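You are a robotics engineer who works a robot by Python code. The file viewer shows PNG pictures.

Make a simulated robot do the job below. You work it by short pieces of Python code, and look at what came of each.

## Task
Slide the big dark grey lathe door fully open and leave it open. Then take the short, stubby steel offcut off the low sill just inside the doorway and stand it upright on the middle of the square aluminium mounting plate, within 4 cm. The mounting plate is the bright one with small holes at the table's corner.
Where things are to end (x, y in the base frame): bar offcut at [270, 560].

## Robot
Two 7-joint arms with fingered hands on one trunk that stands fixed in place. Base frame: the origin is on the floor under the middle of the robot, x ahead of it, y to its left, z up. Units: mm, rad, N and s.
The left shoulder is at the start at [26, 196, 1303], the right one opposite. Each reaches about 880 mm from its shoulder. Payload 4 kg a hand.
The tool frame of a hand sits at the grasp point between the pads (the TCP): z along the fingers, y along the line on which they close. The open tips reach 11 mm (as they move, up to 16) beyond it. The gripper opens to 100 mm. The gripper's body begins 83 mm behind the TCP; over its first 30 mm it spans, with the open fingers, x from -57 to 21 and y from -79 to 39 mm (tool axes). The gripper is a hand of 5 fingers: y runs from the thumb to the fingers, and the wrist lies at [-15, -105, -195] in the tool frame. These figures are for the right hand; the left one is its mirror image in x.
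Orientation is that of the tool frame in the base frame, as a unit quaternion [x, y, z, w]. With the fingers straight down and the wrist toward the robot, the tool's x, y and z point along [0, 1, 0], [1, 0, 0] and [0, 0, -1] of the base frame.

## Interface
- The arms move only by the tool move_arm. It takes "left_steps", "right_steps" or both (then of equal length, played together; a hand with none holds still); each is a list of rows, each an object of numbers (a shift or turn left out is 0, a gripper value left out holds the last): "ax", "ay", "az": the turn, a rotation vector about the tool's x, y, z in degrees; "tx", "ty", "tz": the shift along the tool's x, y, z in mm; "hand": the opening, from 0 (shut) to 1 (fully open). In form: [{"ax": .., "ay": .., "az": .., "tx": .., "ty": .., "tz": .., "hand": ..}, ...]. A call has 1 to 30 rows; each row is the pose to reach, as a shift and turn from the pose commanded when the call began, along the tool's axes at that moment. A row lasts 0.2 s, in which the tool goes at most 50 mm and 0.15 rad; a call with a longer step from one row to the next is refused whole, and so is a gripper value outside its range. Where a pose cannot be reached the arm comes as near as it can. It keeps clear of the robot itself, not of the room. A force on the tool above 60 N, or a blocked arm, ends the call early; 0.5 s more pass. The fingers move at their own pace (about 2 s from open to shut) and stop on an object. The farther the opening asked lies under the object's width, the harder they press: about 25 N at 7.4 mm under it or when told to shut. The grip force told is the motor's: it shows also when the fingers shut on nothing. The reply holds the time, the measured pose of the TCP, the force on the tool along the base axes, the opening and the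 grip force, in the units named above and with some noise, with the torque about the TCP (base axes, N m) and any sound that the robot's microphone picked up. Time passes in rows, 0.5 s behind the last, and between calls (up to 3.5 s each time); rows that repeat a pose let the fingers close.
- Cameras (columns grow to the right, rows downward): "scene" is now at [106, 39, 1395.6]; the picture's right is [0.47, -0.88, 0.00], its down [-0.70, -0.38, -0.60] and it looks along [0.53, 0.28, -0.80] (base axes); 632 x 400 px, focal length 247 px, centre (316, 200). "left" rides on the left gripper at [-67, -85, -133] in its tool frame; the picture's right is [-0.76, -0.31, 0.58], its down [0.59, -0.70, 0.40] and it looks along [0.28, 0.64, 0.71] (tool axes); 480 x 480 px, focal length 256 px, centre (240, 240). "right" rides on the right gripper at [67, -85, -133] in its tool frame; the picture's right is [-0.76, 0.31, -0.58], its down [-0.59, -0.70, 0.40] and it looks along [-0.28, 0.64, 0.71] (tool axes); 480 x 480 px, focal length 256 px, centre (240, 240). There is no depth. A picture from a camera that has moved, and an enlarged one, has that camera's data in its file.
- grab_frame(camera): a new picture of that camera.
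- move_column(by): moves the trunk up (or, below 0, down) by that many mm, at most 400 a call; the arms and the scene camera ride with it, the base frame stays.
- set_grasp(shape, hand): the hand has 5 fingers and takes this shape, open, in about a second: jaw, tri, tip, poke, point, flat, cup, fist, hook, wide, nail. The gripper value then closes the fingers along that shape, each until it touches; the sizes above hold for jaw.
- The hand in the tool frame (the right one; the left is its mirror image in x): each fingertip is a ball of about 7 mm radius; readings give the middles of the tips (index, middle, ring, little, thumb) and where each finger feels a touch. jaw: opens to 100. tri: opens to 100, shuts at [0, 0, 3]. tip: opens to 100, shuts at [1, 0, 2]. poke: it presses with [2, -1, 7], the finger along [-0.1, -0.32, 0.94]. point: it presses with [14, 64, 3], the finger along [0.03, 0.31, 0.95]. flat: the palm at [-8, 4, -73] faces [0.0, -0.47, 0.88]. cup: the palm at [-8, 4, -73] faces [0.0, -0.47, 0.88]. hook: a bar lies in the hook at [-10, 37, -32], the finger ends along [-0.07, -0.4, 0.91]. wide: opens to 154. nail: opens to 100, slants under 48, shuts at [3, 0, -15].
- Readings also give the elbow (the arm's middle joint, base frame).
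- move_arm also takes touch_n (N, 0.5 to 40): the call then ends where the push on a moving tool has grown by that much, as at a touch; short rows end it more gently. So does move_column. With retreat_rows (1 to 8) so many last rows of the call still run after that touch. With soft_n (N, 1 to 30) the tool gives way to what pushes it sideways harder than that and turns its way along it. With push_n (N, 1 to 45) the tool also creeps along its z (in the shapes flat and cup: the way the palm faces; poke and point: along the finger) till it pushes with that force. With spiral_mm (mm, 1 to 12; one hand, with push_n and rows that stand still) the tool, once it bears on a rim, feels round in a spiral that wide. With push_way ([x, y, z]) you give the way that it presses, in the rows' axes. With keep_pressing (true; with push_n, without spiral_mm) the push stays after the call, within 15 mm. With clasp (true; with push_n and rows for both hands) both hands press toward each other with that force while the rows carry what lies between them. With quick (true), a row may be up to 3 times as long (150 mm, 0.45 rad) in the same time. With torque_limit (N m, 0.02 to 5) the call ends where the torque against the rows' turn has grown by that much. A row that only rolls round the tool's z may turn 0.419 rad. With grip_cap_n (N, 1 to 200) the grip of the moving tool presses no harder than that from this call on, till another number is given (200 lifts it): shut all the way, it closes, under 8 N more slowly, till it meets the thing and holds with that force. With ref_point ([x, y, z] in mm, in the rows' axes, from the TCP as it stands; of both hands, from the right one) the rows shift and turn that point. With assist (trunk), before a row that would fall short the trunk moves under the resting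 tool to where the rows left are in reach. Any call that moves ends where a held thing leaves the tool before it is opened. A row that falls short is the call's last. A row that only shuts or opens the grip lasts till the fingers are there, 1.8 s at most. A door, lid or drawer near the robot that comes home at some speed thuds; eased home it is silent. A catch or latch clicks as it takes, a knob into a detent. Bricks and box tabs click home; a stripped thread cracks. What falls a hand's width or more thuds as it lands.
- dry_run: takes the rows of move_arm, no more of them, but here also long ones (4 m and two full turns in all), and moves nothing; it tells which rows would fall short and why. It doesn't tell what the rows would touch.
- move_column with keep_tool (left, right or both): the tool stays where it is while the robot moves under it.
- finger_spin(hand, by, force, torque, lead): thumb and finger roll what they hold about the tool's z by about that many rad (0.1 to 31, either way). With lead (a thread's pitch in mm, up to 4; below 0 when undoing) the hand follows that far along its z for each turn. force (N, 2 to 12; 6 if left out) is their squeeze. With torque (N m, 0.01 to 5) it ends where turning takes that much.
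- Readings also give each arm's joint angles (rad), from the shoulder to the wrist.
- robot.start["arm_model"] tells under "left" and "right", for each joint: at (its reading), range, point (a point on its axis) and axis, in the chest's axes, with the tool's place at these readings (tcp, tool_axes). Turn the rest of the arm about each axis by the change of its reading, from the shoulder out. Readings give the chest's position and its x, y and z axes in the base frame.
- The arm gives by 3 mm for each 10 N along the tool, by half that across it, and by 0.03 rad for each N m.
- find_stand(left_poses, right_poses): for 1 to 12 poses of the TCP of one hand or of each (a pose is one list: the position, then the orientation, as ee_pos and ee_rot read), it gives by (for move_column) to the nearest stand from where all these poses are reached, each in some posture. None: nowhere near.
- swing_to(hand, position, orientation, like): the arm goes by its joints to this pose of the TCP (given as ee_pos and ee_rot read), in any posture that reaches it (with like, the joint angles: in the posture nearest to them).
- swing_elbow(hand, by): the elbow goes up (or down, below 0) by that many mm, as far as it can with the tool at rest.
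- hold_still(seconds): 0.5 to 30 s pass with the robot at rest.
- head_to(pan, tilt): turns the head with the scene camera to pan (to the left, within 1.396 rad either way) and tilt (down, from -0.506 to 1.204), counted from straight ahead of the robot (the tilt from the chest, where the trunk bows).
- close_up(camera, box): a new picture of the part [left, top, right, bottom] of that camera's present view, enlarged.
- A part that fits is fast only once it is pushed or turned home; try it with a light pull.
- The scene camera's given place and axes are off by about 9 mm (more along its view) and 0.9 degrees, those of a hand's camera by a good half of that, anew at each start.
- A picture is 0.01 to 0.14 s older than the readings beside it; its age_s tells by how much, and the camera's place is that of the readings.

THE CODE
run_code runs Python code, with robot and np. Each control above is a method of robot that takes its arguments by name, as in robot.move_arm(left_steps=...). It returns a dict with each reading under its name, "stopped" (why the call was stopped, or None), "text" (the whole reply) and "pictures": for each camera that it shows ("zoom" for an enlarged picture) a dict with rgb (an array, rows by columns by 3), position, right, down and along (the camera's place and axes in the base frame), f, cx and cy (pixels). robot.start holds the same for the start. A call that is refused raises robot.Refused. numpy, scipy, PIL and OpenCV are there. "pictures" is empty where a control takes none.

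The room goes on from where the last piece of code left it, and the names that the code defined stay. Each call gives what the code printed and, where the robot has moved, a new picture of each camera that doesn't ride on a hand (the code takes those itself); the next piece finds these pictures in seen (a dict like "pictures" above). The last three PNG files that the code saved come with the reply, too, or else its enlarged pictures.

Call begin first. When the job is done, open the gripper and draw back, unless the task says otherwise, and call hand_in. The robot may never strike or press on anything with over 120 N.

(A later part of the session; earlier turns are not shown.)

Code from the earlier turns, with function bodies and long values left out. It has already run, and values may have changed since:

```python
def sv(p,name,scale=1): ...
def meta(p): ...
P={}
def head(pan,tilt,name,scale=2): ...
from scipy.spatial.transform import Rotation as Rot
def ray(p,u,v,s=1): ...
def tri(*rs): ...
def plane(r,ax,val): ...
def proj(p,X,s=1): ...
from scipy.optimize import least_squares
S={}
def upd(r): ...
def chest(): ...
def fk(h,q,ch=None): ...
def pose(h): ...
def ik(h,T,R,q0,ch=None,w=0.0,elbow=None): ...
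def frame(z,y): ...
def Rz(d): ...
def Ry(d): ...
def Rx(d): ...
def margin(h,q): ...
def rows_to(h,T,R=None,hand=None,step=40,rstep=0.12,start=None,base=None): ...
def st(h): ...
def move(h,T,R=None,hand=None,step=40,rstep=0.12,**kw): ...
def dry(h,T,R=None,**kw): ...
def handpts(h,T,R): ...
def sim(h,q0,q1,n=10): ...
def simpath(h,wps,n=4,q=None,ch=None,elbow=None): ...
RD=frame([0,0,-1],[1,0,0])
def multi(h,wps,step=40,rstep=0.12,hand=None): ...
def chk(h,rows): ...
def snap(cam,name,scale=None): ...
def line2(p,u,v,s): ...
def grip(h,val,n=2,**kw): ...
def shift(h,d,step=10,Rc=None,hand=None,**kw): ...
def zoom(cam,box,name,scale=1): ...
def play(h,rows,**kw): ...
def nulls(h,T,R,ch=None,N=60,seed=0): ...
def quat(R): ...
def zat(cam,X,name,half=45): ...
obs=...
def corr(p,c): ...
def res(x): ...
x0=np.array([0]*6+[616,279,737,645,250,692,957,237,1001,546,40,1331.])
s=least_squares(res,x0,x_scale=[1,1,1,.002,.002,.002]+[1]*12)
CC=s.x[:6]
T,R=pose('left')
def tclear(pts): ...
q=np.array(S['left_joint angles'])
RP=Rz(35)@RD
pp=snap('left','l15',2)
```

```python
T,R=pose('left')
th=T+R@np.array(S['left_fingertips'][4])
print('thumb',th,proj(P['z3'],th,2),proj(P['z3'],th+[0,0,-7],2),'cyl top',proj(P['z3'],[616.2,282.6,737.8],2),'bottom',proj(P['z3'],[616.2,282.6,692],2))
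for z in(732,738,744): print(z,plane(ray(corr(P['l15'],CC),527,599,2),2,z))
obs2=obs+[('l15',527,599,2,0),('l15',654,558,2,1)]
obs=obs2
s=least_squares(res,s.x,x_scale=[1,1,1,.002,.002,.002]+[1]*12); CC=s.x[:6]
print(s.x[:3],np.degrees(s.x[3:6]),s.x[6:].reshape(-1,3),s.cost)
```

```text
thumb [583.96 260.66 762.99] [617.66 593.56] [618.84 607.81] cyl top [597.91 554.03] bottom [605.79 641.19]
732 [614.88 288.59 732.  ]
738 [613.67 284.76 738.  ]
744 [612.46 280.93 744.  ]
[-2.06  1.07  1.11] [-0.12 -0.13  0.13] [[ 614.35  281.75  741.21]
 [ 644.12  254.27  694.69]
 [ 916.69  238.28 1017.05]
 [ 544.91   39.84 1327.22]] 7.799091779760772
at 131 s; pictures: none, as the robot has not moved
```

```python
move('left',[614.5,283.2,723],RP,hand=0.6,step=5,touch_n=3)
print(tclear(fk('left',S['left_joint angles'])[2]), S['left_fingertips'],S.get('left_touch'))
grip('left',0.42,2)
pp=snap('left','l16',2); print(proj(corr(pp,CC),[614.4,283,740],2))
zoom('scene',[260,170,340,221],'z4',2)
```

```text
left pos [615.1, 283.2, 724.7] F [-0.7, 0.3, -0.7] Tq [0.0, 0.02, -0.04] w 62.8 0.1 elb [268.5, 335.2, 1085.4] q [0.888, 0.511, -1.429, 0.941, 0.396, -0.881, 1.566] stop None
["left joints allow a turn about the tool's z of: [0.698, -0.698]"]
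[126, 103] [[-7.1, 36.4, 4.1], [9.0, 36.8, 3.9], [23.4, -17.3, -41.3], [33.4, -16.6, -49.3], [-0.1, -38.5, 3.0]] [[-5.5, 11.4, -11.0], [10.8, 10.6, -8.0], [28.2, 10.7, -5.0], None, [-1.7, -16.0, -3.7]]
clock: 134.7
left_ee_pos: [615.0, 283.3, 724.7]
left_ee_rot: [0.462, 0.887, 0.002, 0.002]
left_ft_force: [0.3, -0.6, 0.2]
left_mean force: [0.21, -0.23, -0.07]
left_ft_torque: [0.05, -0.01, 0.04]
left_gripper_width: 42.1
left_finger_force: 0.1
left_shape: tri
left_fingertips: [[-8.3, 28.2, 3.7], [9.4, 28.4, 2.4], [23.4, -17.3, -41.3], [34.6, -15.1, -49.0], [0.5, -28.8, 3.2]]
left_joint angles: [0.888, 0.511, -1.431, 0.941, 0.396, -0.881, 1.566]
left_elbow: [268.5, 335.2, 1085.4]
left joints allow a turn about the tool's z of: [0.698, -0.698]
[456.7  561.89]
at 135 s; pictures: scene, l16.png, z4.png
```

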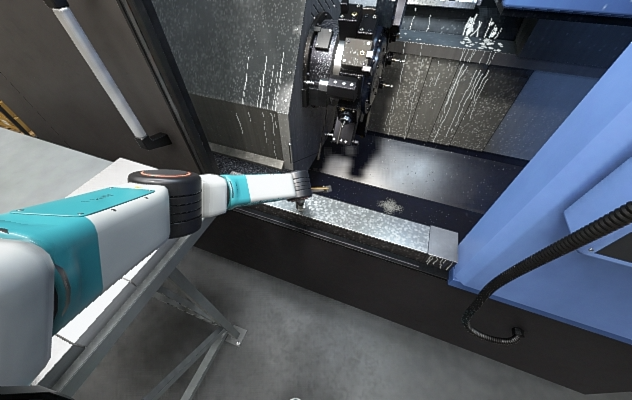

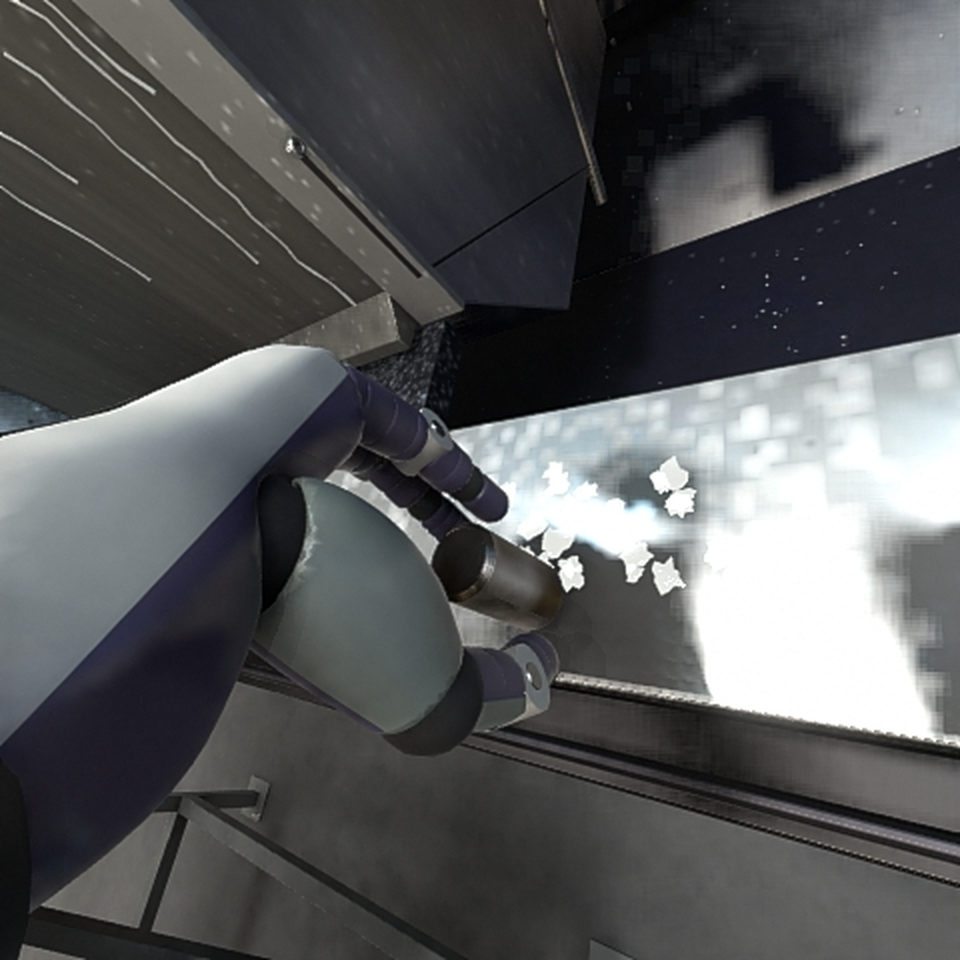

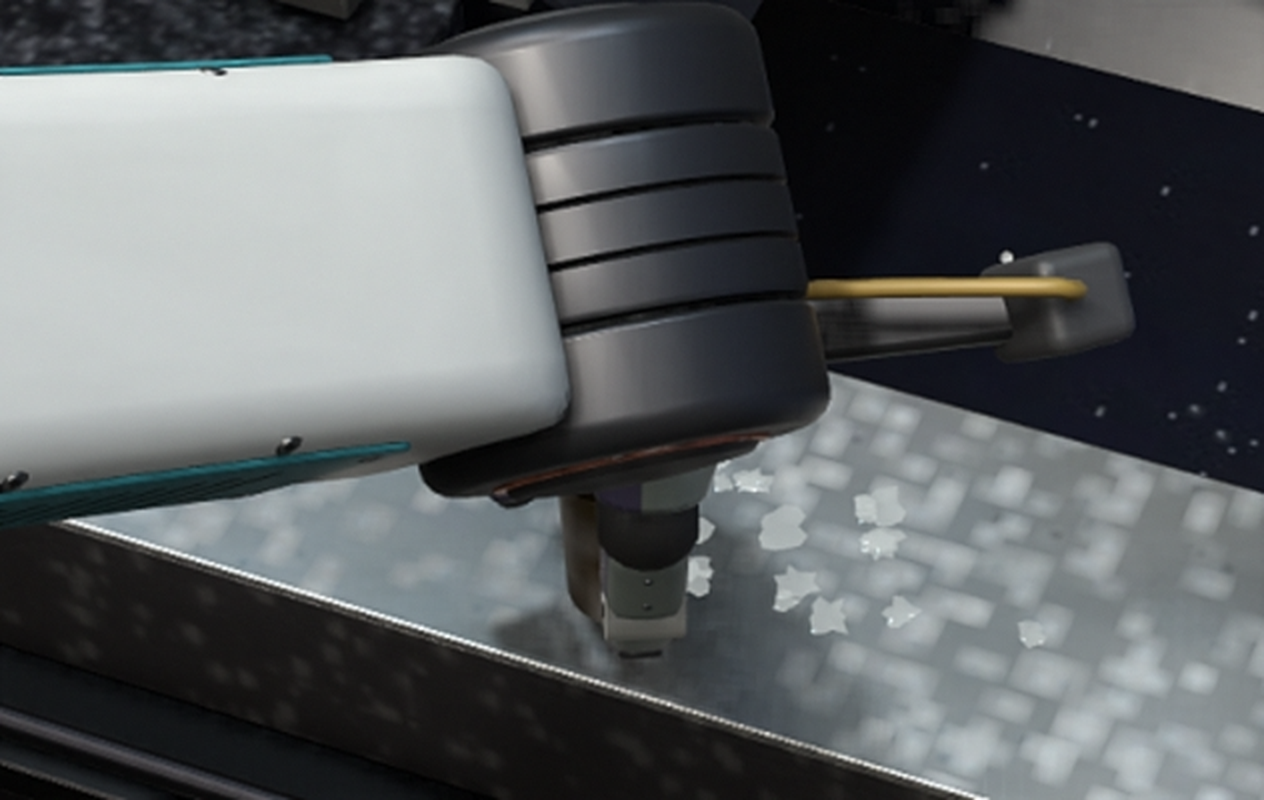

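```python
def upd(r):
    S.pop('left_touch',None); S.pop('right_touch',None)
    for k,v in r.items():
        if k!='pictures': S[k]=v
    return r
grip('left',0.0,6,grip_cap_n=6)
grip('left',0.0,4,grip_cap_n=15)
pp=snap('left','l17',2)
```

```text
clock: 137.2
left_ee_pos: [615.5, 283.3, 724.5]
left_ee_rot: [0.462, 0.887, 0.002, 0.002]
left_ft_force: [0.4, 0.2, 0.1]
left_mean force: [-0.06, 0.04, 0.07]
left_ft_torque: [0.0, 0.0, 0.03]
left_gripper_width: 17.1
left_finger_force: 4.4
left_shape: tri
left_fingertips: [[-9.3, 14.9, 4.4], [9.0, 14.7, 3.7], [22.5, -18.8, -49.3], [31.7, -17.1, -57.6], [-0.1, -18.3, 2.8]]
left_touch: [[-6.2, 10.1, 4.4], [6.2, 10.5, 4.0], -, -, [-0.1, -13.2, 3.2]]
left_joint angles: [0.888, 0.51, -1.429, 0.937, 0.396, -0.88, 1.566]
left_elbow: [266.3, 336.1, 1086.7]
left joints allow a turn about the tool's z of: [0.698, -0.698]
clock: 138.1
left_ee_pos: [615.3, 283.4, 724.3]
left_ee_rot: [0.461, 0.888, 0.002, 0.001]
left_ft_force: [0.7, 0.4, 0.0]
left_mean force: [-0.09, -0.08, 0.26]
left_ft_torque: [0.01, -0.01, 0.01]
left_gripper_width: 15.6
left_finger_force: 10.1
left_shape: tri
left_fingertips: [[-8.4, 14.3, 4.1], [9.5, 13.1, 4.2], [21.8, -18.8, -55.0], [32.0, -16.3, -62.0], [0.6, -17.9, 3.2]]
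left_touch: [[-6.9, 10.6, 4.2], [6.3, 9.7, 4.0], -, -, [0.1, -12.8, 3.4]]
left_joint angles: [0.888, 0.51, -1.429, 0.937, 0.396, -0.88, 1.566]
left_elbow: [266.3, 336.1, 1086.7]
left joints allow a turn about the tool's z of: [0.698, -0.698]
at 138 s; pictures: scene, l17.png
```

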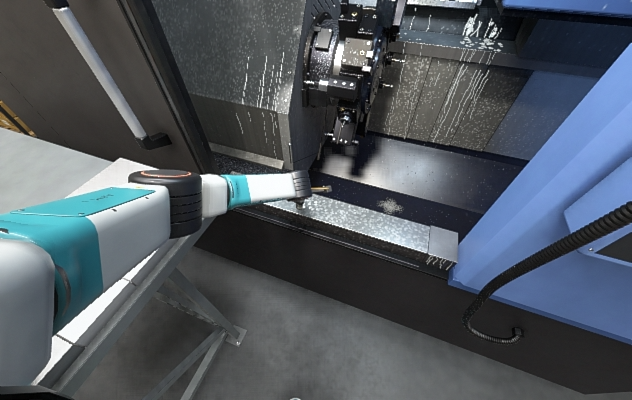

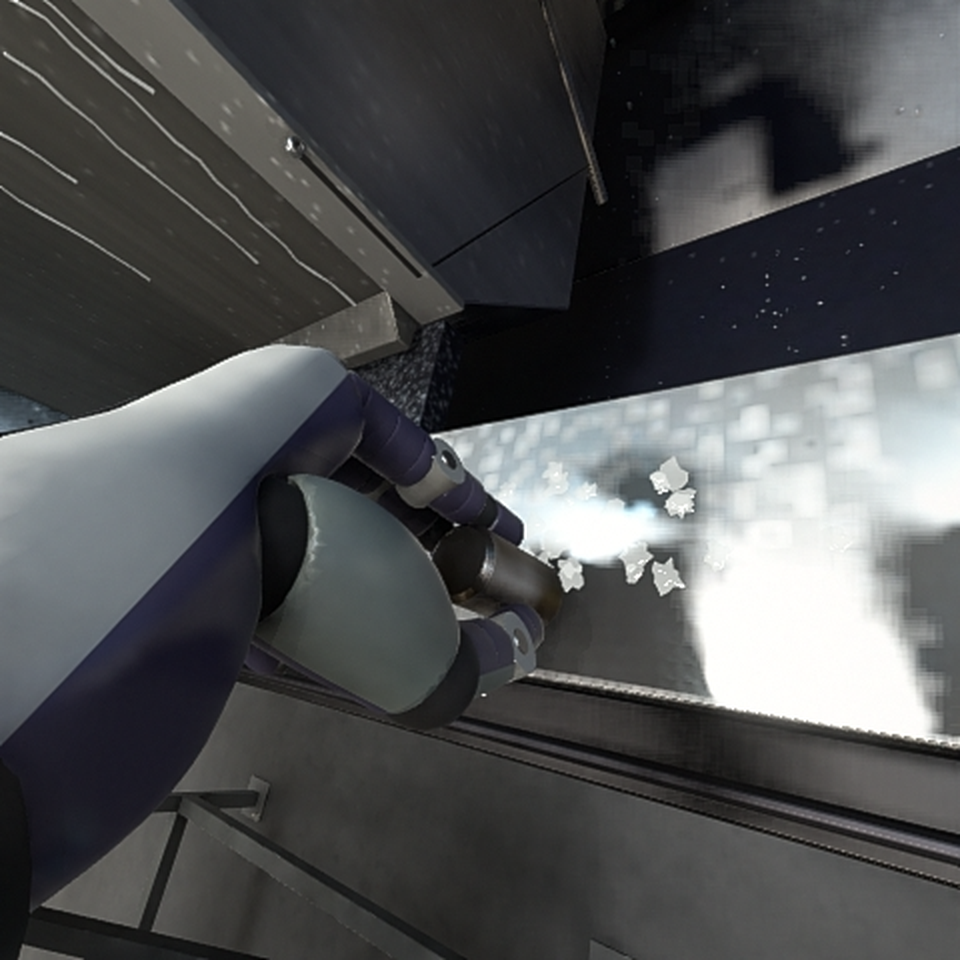

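```python
grip('left',0.0,3,grip_cap_n=22)
shift('left',[0,0,24],step=4,Rc=RP)
r=upd(robot.hold_still(seconds=1)); print(S['left_mean force'],S.get('left_touch'))
snap('left','l18',1.5)
shift('left',[0,0,100],step=10,Rc=RP); print(S.get('left_touch'))
snap('left','l19',1.5)
```

```text
clock: 138.8
left_ee_pos: [615.3, 283.4, 724.4]
left_ee_rot: [0.461, 0.887, 0.001, 0.002]
left_ft_force: [0.5, -1.0, 0.1]
left_mean force: [0.02, -0.11, -0.15]
left_ft_torque: [0.0, 0.04, 0.04]
left_gripper_width: 14.5
left_finger_force: 15.7
left_shape: tri
left_fingertips: [[-8.4, 14.3, 4.1], [9.1, 13.1, 4.1], [22.5, -19.9, -55.4], [32.7, -17.9, -62.3], [0.2, -17.4, 3.3]]
left_touch: [[-7.1, 9.6, 4.1], [5.9, 9.2, 3.2], -, -, [-0.4, -13.1, 2.8]]
left_joint angles: [0.888, 0.51, -1.429, 0.937, 0.398, -0.88, 1.564]
left_elbow: [266.3, 336.1, 1086.7]
left joints allow a turn about the tool's z of: [0.698, -0.698]
left pos [615.0, 283.0, 746.4] F [0.3, 0.5, -1.7] Tq [-0.03, 0.02, 0.04] w 13.5 22.5 elb [269.2, 355.0, 1100.1] q [0.927, 0.562, -1.449, 1.044, 0.436, -0.946, 1.562] stop None
[0.13, 0.36, -1.69] [[-8.2, 10.2, 4.2], [7.0, 9.7, 2.5], None, None, [0.5, -12.5, 2.9]]
left pos [615.0, 282.3, 847.1] F [-0.2, 0.1, -2.4] Tq [-0.01, -0.01, -0.01] w 11.7 22.0 elb [265.0, 397.5, 1141.0] q [1.035, 0.714, -1.407, 1.36, 0.522, -1.168, 1.515] stop None
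[[-8.4, 10.1, 4.3], [5.6, 9.4, 3.2], None, None, [0.6, -13.6, 3.2]]
at 144 s; pictures: scene, l18.png, l19.png
```

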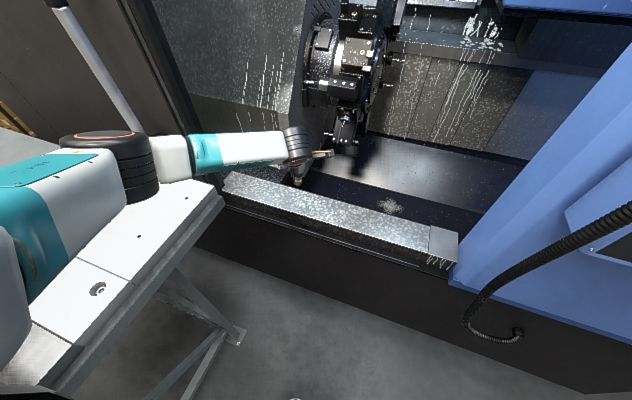

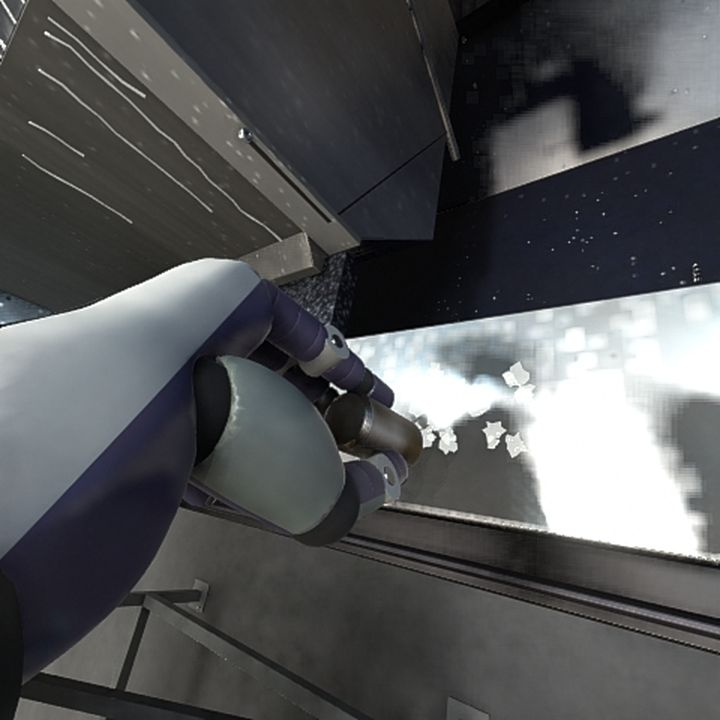

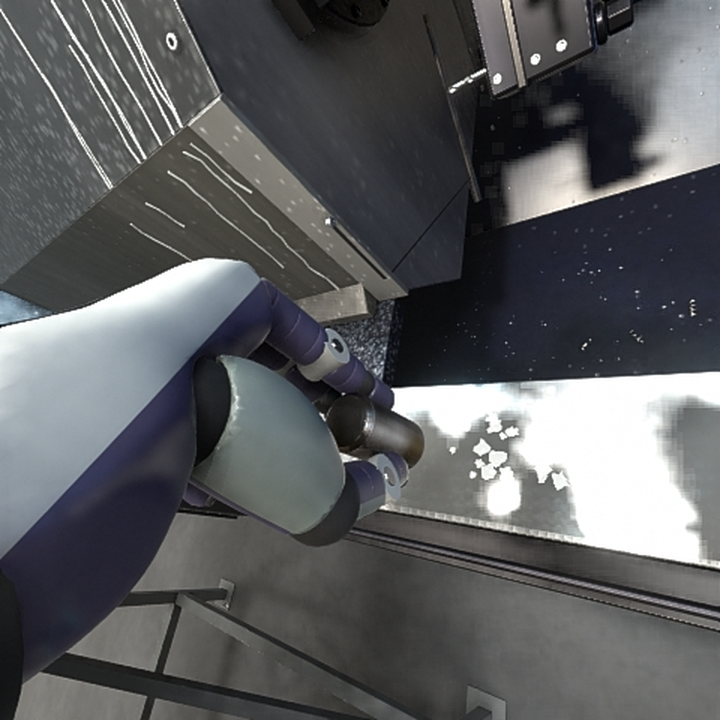

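```python
grip('left',0.0,2,grip_cap_n=16)
move('left',[520,270,900],RP,step=15); print(S.get('left_touch'))
r=upd(robot.move_column(by=180)); st('left'); st('right'); print(S['chest position'],S.get('left_touch'))
head(0.9,0.85,'s17')
snap('left','l20',1.5)
q=simpath('left',[([420,330,1090],RP),([270,560,1070],Rz(45)@RD),([270,560,995],None)],n=3)
print(robot.dry_run(left_steps=multi('left',[([420,330,1090],RP),([270,560,1070],Rz(45)@RD),([270,560,990],None)],step=20))['text'])
```

```text
clock: 144.9
left_ee_pos: [615.0, 282.4, 847.0]
left_ee_rot: [0.461, 0.887, -0.001, -0.002]
left_ft_force: [0.0, -0.7, -2.0]
left_mean force: [0.05, 0.1, -1.76]
left_ft_torque: [-0.02, -0.01, 0.0]
left_gripper_width: 12.0
left_finger_force: 16.2
left_shape: tri
left_fingertips: [[-9.3, 13.7, 4.0], [8.3, 12.7, 2.8], [22.5, -19.9, -55.4], [32.7, -17.9, -62.3], [0.2, -17.6, 3.1]]
left_touch: [[-6.4, 9.5, 4.4], [6.1, 9.1, 3.4], -, -, [-1.1, -12.9, 1.7]]
left_joint angles: [1.035, 0.716, -1.405, 1.36, 0.522, -1.168, 1.515]
left_elbow: [265.0, 397.5, 1141.0]
left joints allow a turn about the tool's z of: [0.873, -1.222]
left pos [519.0, 270.6, 900.2] F [-0.3, 0.0, -0.8] Tq [0.04, 0.04, -0.02] w 12.1 16.0 elb [222.3, 456.4, 1164.7] q [1.004, 0.939, -1.391, 1.871, 0.492, -1.412, 1.669] stop None
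["left joints allow a turn about the tool's z of: [1.222, -1.745]"]
[[-7.0, 10.1, 4.5], [6.4, 8.2, 3.4], None, None, [-1.2, -12.5, 2.4]]
left pos [519.7, 270.1, 1077.2] F [0.3, 0.3, -1.0] Tq [0.02, 0.0, -0.02] w 12.1 15.9 elb [171.0, 417.0, 1251.1] q [0.532, 0.759, -0.763, 1.843, 0.269, -1.538, 1.319] stop None
right pos [251.8, -364.5, 1582.9] F [0.3, -0.3, -0.6] Tq [-0.01, 0.01, 0.01] w 100.1 0.1 elb [43.4, -535.2, 1522.5] q [2.749, 1.487, -1.566, 2.091, -1.23, 2.011, -2.454] stop None
[0.6, 1.2, 1467.7] [[-7.0, 10.2, 4.1], [5.8, 7.7, 3.3], None, None, [-0.9, -13.2, 3.1]]
s17 {'position': array([  80.9,   67.7, 1567.2]), 'right': array([ 0.78, -0.62, -0.  ]), 'down': array([-0.47, -0.59, -0.66]), 'along': array([ 0.41,  0.52, -0.75]), 'f': 247.1, 'cx': 316.0, 'cy': 200.0, 'age_s': 0.039}
[ 486.  291. 1082.] [ 0.45  0.86 -0.73  1.96  0.3  -1.53  1.36] err 0.0 elb [ 145.  444. 1263.] wr [ 390.  242. 1277.] m 0.47
[ 453.  310. 1086.] [ 0.37  0.97 -0.69  2.06  0.33 -1.51  1.4 ] err 0.0 elb [ 117.  470. 1281.] wr [ 358.  262. 1281.] m 0.45
[ 420.  330. 1090.] [ 0.27  1.1  -0.66  2.16  0.36 -1.47  1.47] err 0.0 elb [  89.  494. 1308.] wr [ 325.  282. 1285.] m 0.35
[ 370.  407. 1083.] [ 0.08  1.43 -0.65  2.19  0.4  -1.2   1.69] err 0.0 elb [  49.  535. 1404.] wr [ 278.  353. 1278.] m 0.32
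[ 320.  483. 1077.] [ 0.01  1.73 -0.83  2.15  0.32 -0.89  1.99] err 0.0 elb [  40.  540. 1499.] wr [ 231.  424. 1272.] m 0.36
[ 270.  560. 1070.] [ 0.03  1.86 -1.06  2.04  0.14 -0.65  2.25] err 0.0 elb [  33.  533. 1542.] wr [ 185.  496. 1265.] m 0.47
[ 270.  560. 1045.] [ 0.02  1.79 -1.06  1.99  0.11 -0.67  2.25] err 0.0 elb [  34.  538. 1517.] wr [ 185.  496. 1240.] m 0.52
[ 270.  560. 1020.] [ 0.01  1.72 -1.07  1.94  0.07 -0.68  2.24] err 0.0 elb [  35.  541. 1492.] wr [ 185.  496. 1215.] m 0.58
[270. 560. 995.] [ 0.01  1.65 -1.07  1.87  0.04 -0.68  2.24] err 0.0 elb [  35.  541. 1467.] wr [ 185.  496. 1190.] m 0.64
every row is in reach
left fingertips at the last pose, as now bent (base frame): [[286.0, 564.0, 989.0], [272.0, 576.0, 990.0], [239.0, 563.0, 1048.0], [234.0, 571.0, 1055.0], [257.0, 548.0, 990.0]]
at 151 s; pictures: scene, s17.png, l20.png
```

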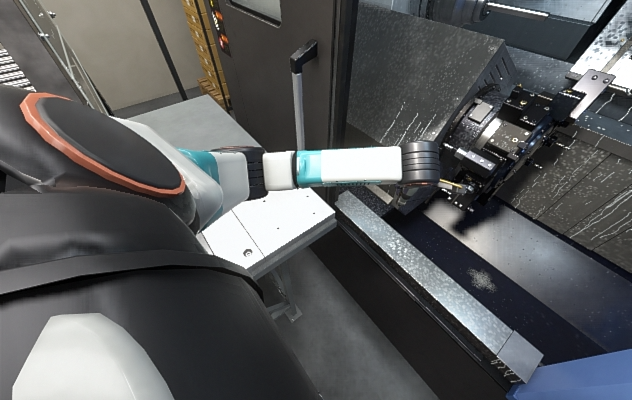

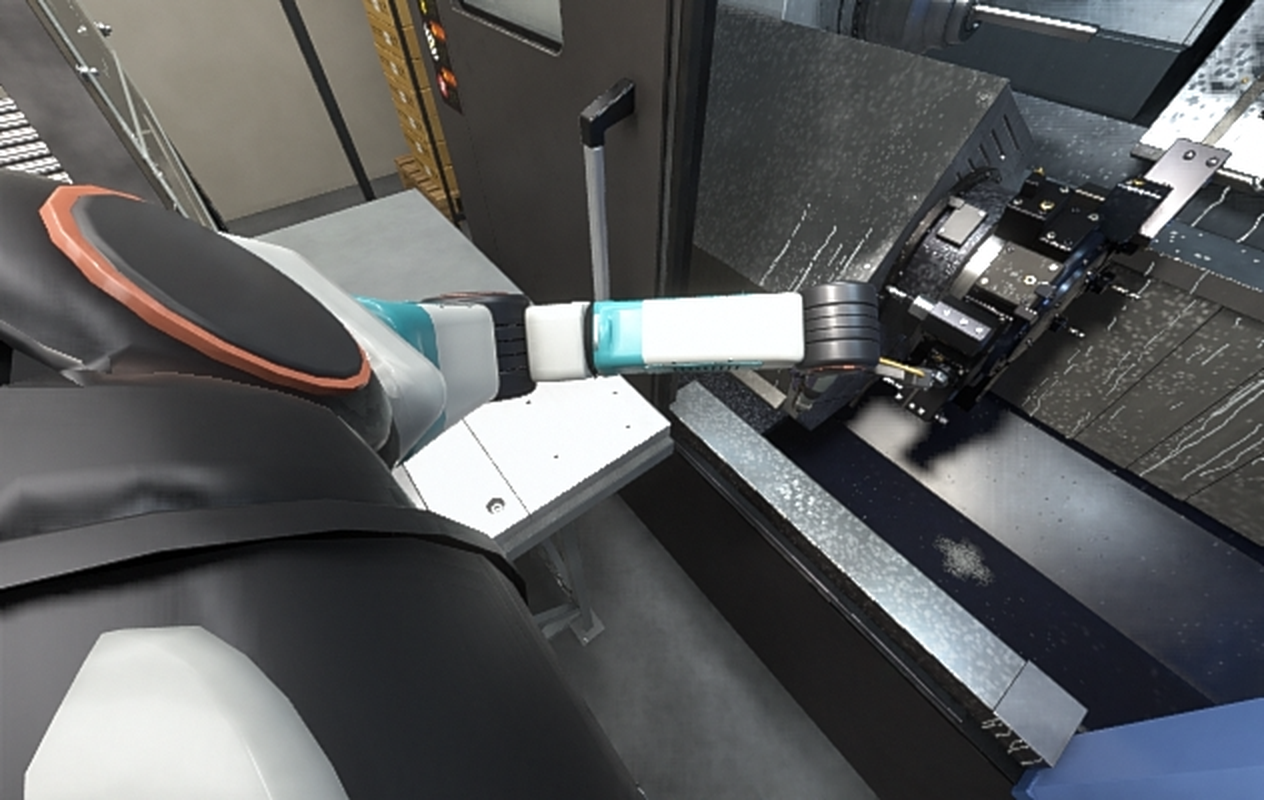

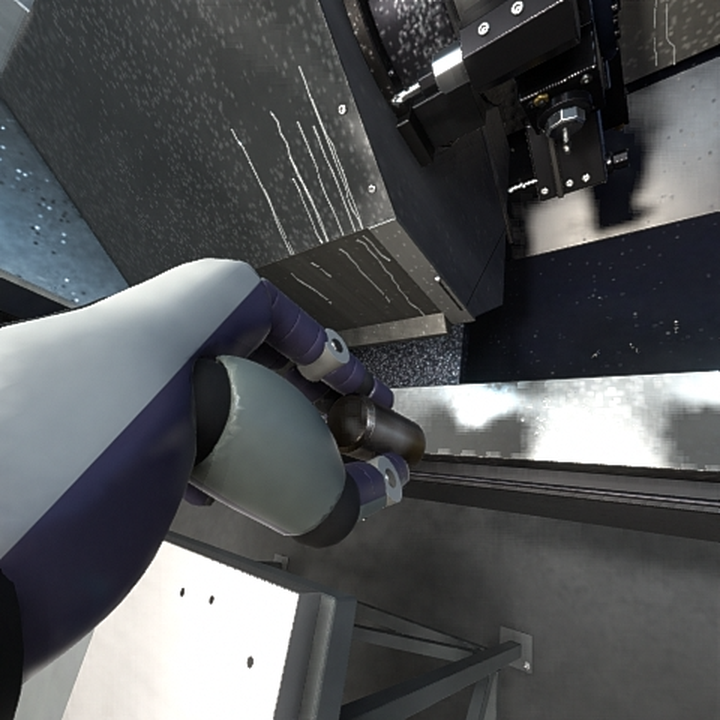

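```python
RQ=Rz(35)@RD
play('left',multi('left',[([420,330,1090],RP),([340,450,1080],RQ)],step=20)); print(S.get('left_touch'))
play('left',multi('left',[([270,558,1050],RQ)],step=15)); print(S.get('left_touch'))
robot.head_to(pan=0.9,tilt=0.85)
snap('left','l21',2)
snap('scene','s18')
zat('scene',pose('left')[0],'z5',30)
```

```text
left pos [338.3, 451.3, 1082.1] F [-0.3, 0.0, -2.1] Tq [-0.02, 0.03, 0.0] w 12.0 15.9 elb [48.7, 539.7, 1487.4] q [-0.127, 1.689, -0.639, 2.182, 0.34, -0.911, 1.869] stop None
[[-6.7, 10.1, 3.7], [7.0, 9.4, 3.2], None, None, [-1.2, -12.9, 3.2]]
left pos [272.1, 558.2, 1051.1] F [-0.5, -0.5, -2.3] Tq [-0.01, 0.01, -0.01] w 12.0 15.9 elb [40.6, 533.0, 1531.7] q [-0.049, 1.838, -1.047, 1.977, -0.079, -0.539, 2.304] stop None
[[-6.2, 9.6, 4.3], [5.8, 8.9, 3.4], None, None, [-1.0, -12.3, 2.7]]
at 158 s; pictures: scene, l21.png, s18.png, z5.png
```

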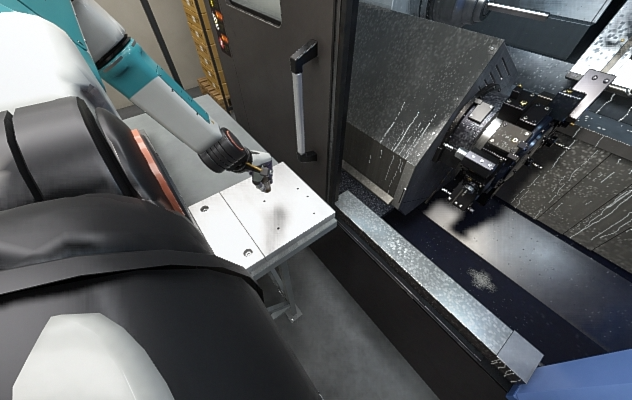

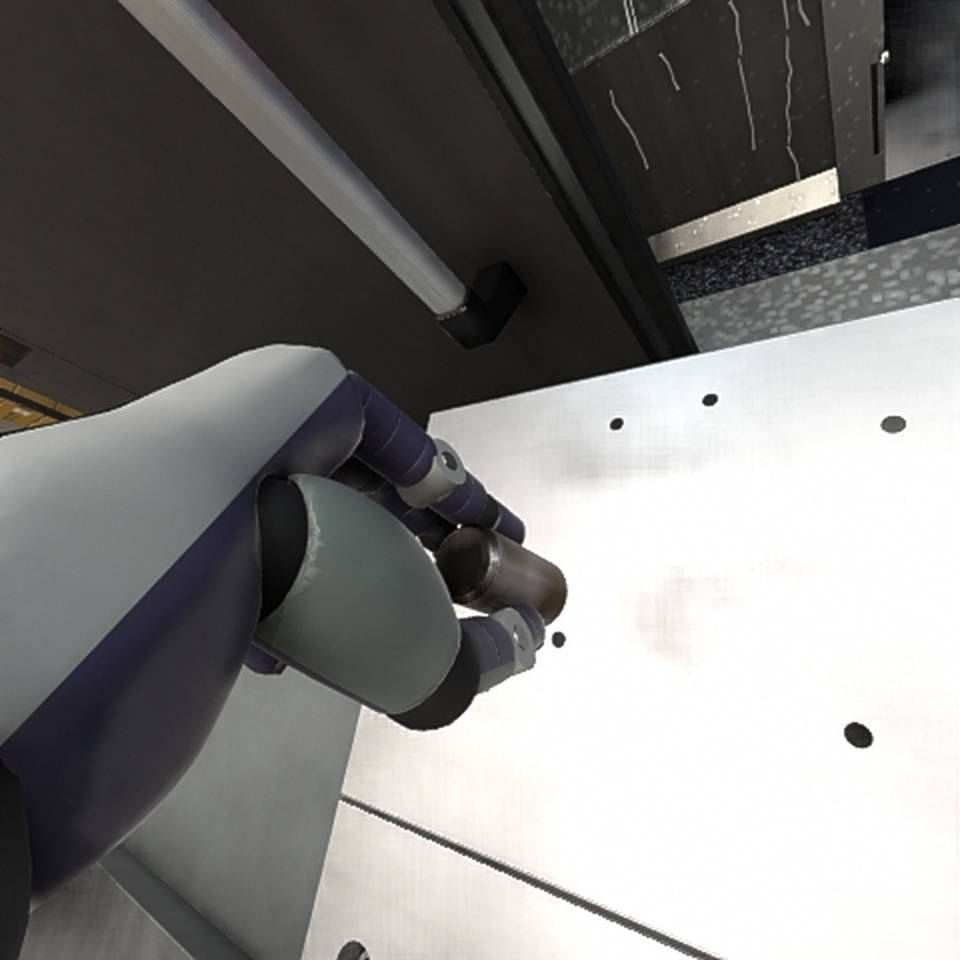

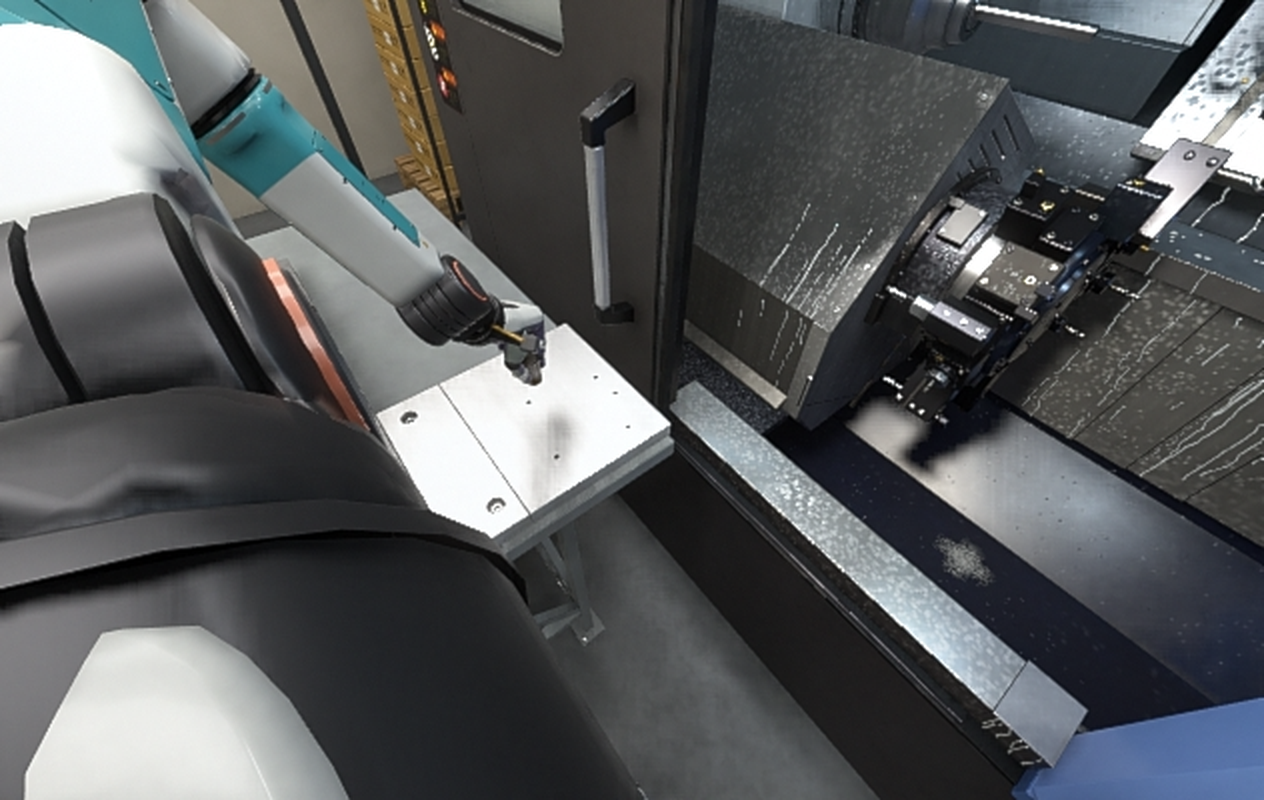

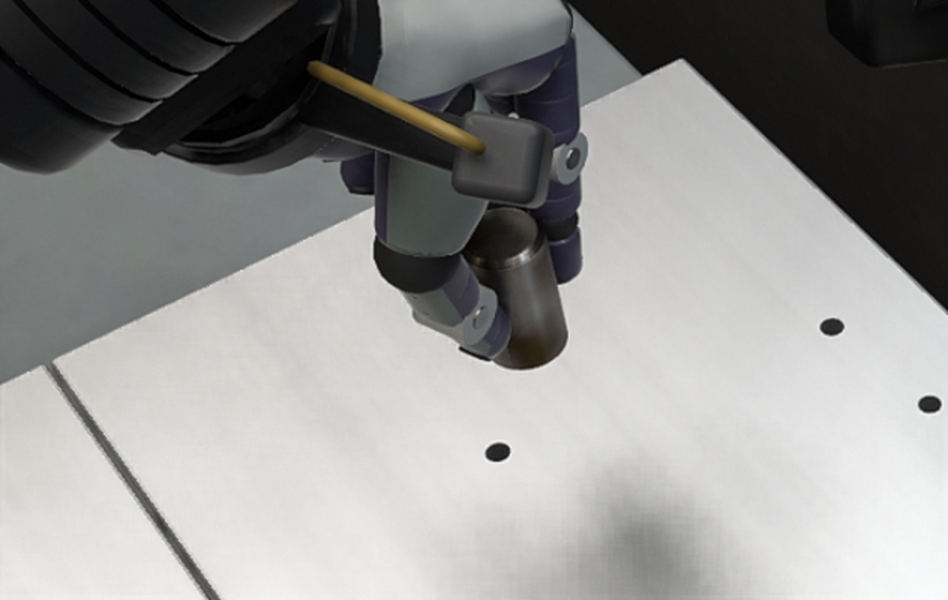

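```python
T,R=pose('left')
print('vertical in z5',proj(P['z5'],T+[0,0,15],1.5),proj(P['z5'],T+[0,0,-30],1.5))
zl=zoom('left',[205,245,305,345],'z6',2)
c=corr(zl,CC)
for zz in(-16,29):
    print([proj(c,T+R@np.array([12.5*np.cos(a),-1+12.5*np.sin(a),zz]),2).round() for a in np.radians([0,90,180,270])],proj(c,T+R@np.array([0,-1,zz]),2))
print('holes',tri(ray(corr(P['l21'],CC),893,424,2),ray(corr(P['l20'],CC),250,662,1.5),ray(corr(P['l10'],CC),491,951,2)),tri(ray(corr(P['l21'],CC),710,400,2),ray(corr(P['l20'],CC),212,600,1.5),ray(corr(P['left0'],CC),541,558,1.5)))
print('mid hole',tri(ray(corr(P['l21'],CC),559,639,2),ray(corr(P['left0'],CC),556,708,1.5)))
for uv in((567,324),(440,384),(531,513),(670,424)): print(plane(ray(P['s18'],*uv,2),2,962))
```

```text
vertical in z5 [473.33 271.12] [498.01 377.5 ]
[array([ 82., 464.]), array([174., 208.]), array([377., 251.]), array([284., 529.])] [226.05 360.  ]
[array([459., 611.]), array([527., 393.]), array([717., 440.]), array([649., 673.])] [585.38 526.73]
holes (array([363.15, 444.13, 948.99]), [3.5, 2.2, 1.5]) (array([389.34, 514.2 , 949.66]), [2.3, 3.3, 1.4])
mid hole (array([266.56, 579.74, 956.46]), [0.6, 0.6])
[432.56 707.51 962.  ]
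[180.49 710.69 962.  ]
[176.23 408.51 962.  ]
[425.6  406.87 962.  ]
at 158 s; pictures: z6.png
```

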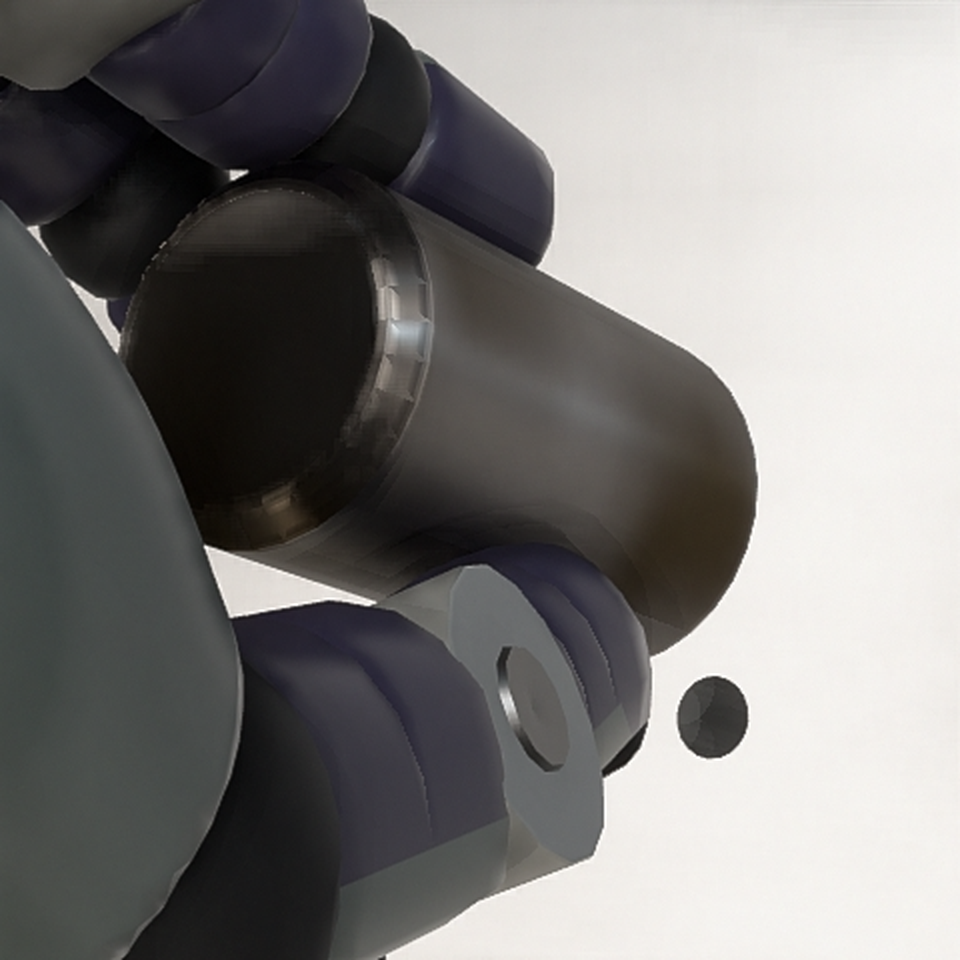

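```python
move('left',[274,560,1015],RQ,step=8,touch_n=4)
r=shift('left',[0,0,-42],step=1.5,Rc=RQ,touch_n=3)
r=upd(robot.hold_still(seconds=1)); print(S['left_mean force'],S.get('left_touch'),S['left_ee_pos'])
zoom('left',[205,245,305,345],'z7',2)
zat('scene',pose('left')[0],'z8',30)
```

```text
left pos [274.1, 559.6, 1015.5] F [-0.5, -0.5, -1.7] Tq [-0.01, -0.04, -0.01] w 11.6 16.1 elb [37.6, 539.4, 1490.6] q [-0.049, 1.724, -1.047, 1.887, -0.108, -0.543, 2.278] stop None
["left joints allow a turn about the tool's z of: [0.349, -2.443]"]
left pos [274.7, 558.7, 976.6] F [0.8, -0.1, -1.0] Tq [0.04, 0.0, -0.01] w 12.1 16.0 elb [33.6, 540.3, 1452.8] q [-0.051, 1.609, -1.045, 1.789, -0.14, -0.541, 2.25] stop stopped in row 28 (left hand): the force on the tool changed by as much as was asked; the commanded pose now lies on the row's line, as far along as the tool got
["stopped in row 28 (left hand): the force on the tool changed by as much as was asked; the commanded pose now lies on the row's line, as far along as the tool got"]
[-0.15, -0.1, -0.96] [[-6.7, 9.7, 3.5], [5.1, 8.9, 2.7], None, None, [-0.7, -13.1, 3.5]] [274.8, 558.7, 976.5]
at 166 s; pictures: scene, z7.png, z8.png
```

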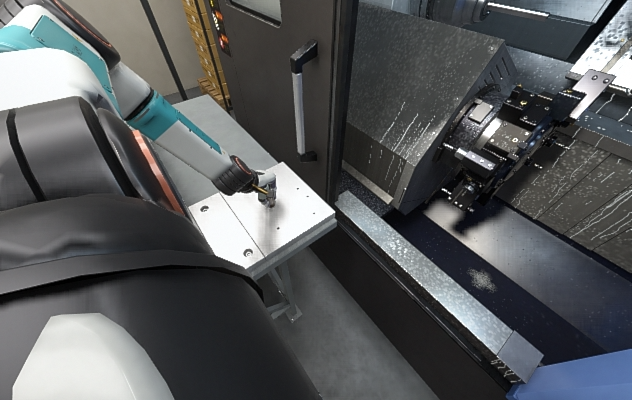

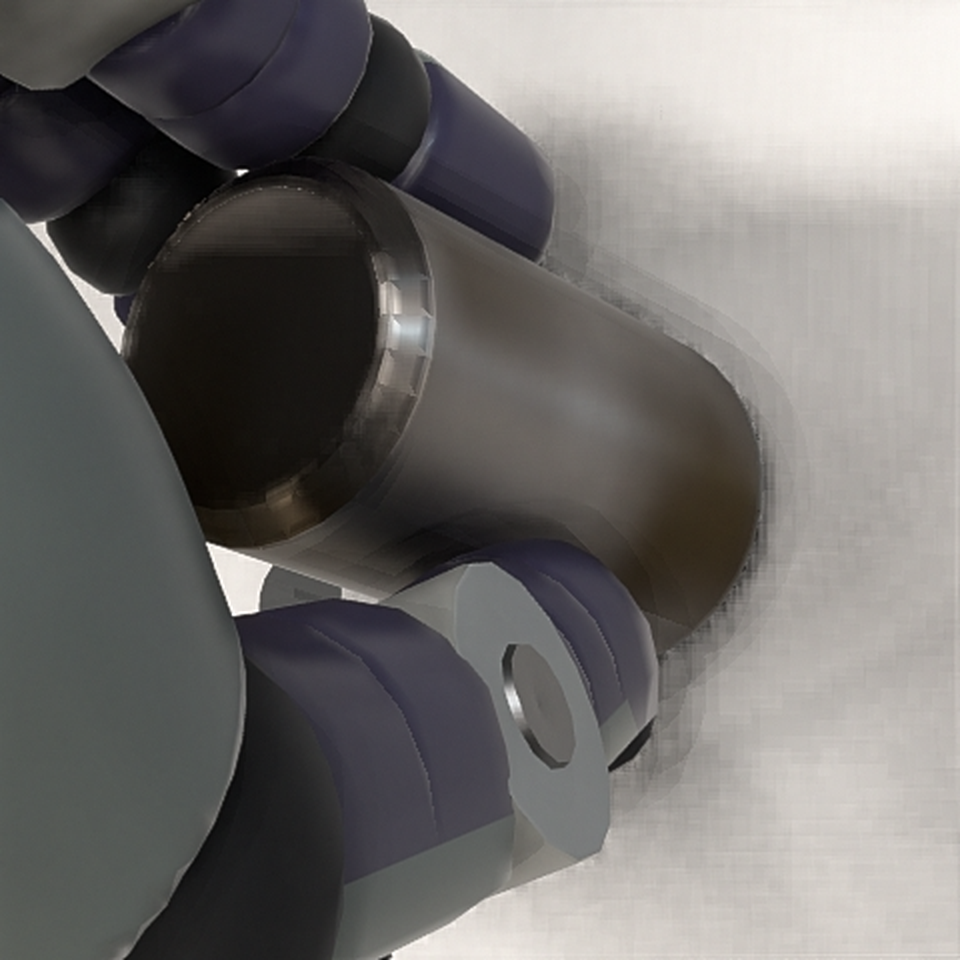

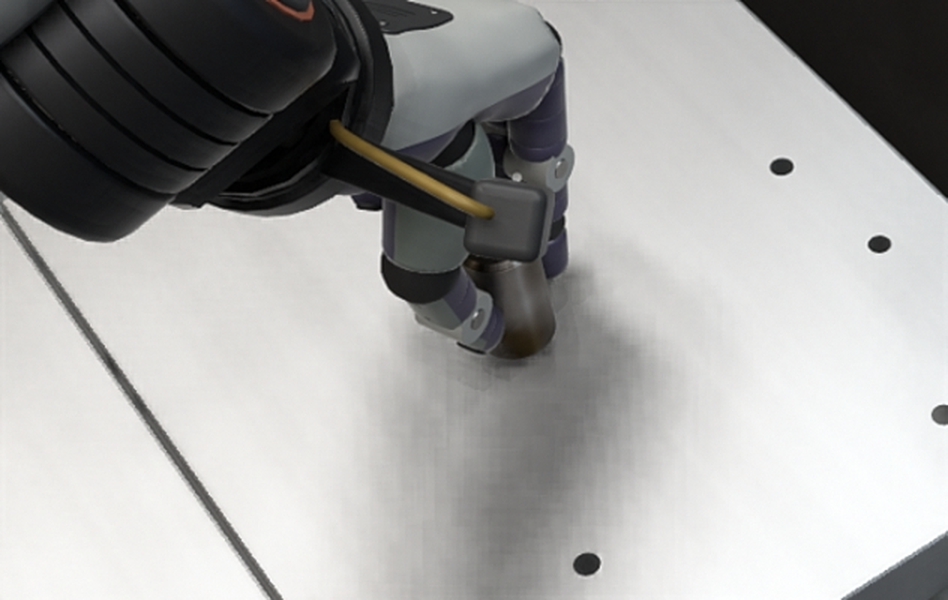

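```python
r=shift('left',[0,0,-1.0],step=0.5,Rc=RQ)
r=upd(robot.hold_still(seconds=1)); print(S['left_mean force'],S['left_ee_pos'])
if S['left_mean force'][2]>-0.4:
    grip('left',0.0,3,grip_cap_n=5)
    r=play('left',[{'hand':h} for h in(0.16,0.2,0.24,0.28,0.32,0.38,0.45,0.55,0.55,0.55)]); print(S.get('left_touch'))
snap('left','l22',2)
zat('scene',pose('left')[0],'z9',30)
```

```text
left pos [273.6, 559.7, 978.2] F [-0.2, -0.5, -0.3] Tq [-0.02, 0.02, 0.02] w 12.1 15.9 elb [33.6, 540.3, 1452.8] q [-0.052, 1.609, -1.047, 1.789, -0.143, -0.543, 2.253] stop None
[-0.15, -0.17, 0.63] [273.8, 559.6, 978.2]
clock: 169.2
left_ee_pos: [273.8, 559.6, 978.1]
left_ee_rot: [0.461, 0.887, 0.0, 0.003]
left_ft_force: [-0.5, -0.1, 0.8]
left_mean force: [-0.17, -0.15, 0.39]
left_ft_torque: [0.01, -0.02, -0.03]
left_gripper_width: 15.8
left_finger_force: 5.9
left_shape: tri
left_fingertips: [[-9.2, 14.8, 4.3], [7.6, 13.4, 4.2], [22.5, -19.9, -55.4], [32.7, -17.9, -62.3], [-1.2, -17.8, 2.7]]
left_touch: [[-7.4, 10.6, 3.6], [5.1, 9.9, 4.1], -, -, [-1.1, -13.0, 2.9]]
left_joint angles: [-0.052, 1.609, -1.047, 1.789, -0.143, -0.541, 2.253]
left_elbow: [33.6, 540.3, 1452.8]
left joints allow a turn about the tool's z of: [0.349, -2.443]
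left pos [274.9, 560.3, 974.3] F [-0.3, 0.3, -0.1] Tq [0.02, -0.01, 0.02] w 55.6 0.2 elb [36.6, 539.4, 1454.3] q [-0.052, 1.606, -1.045, 1.785, -0.143, -0.541, 2.251] stop None
None
at 178 s; pictures: scene, l22.png, z9.png
```

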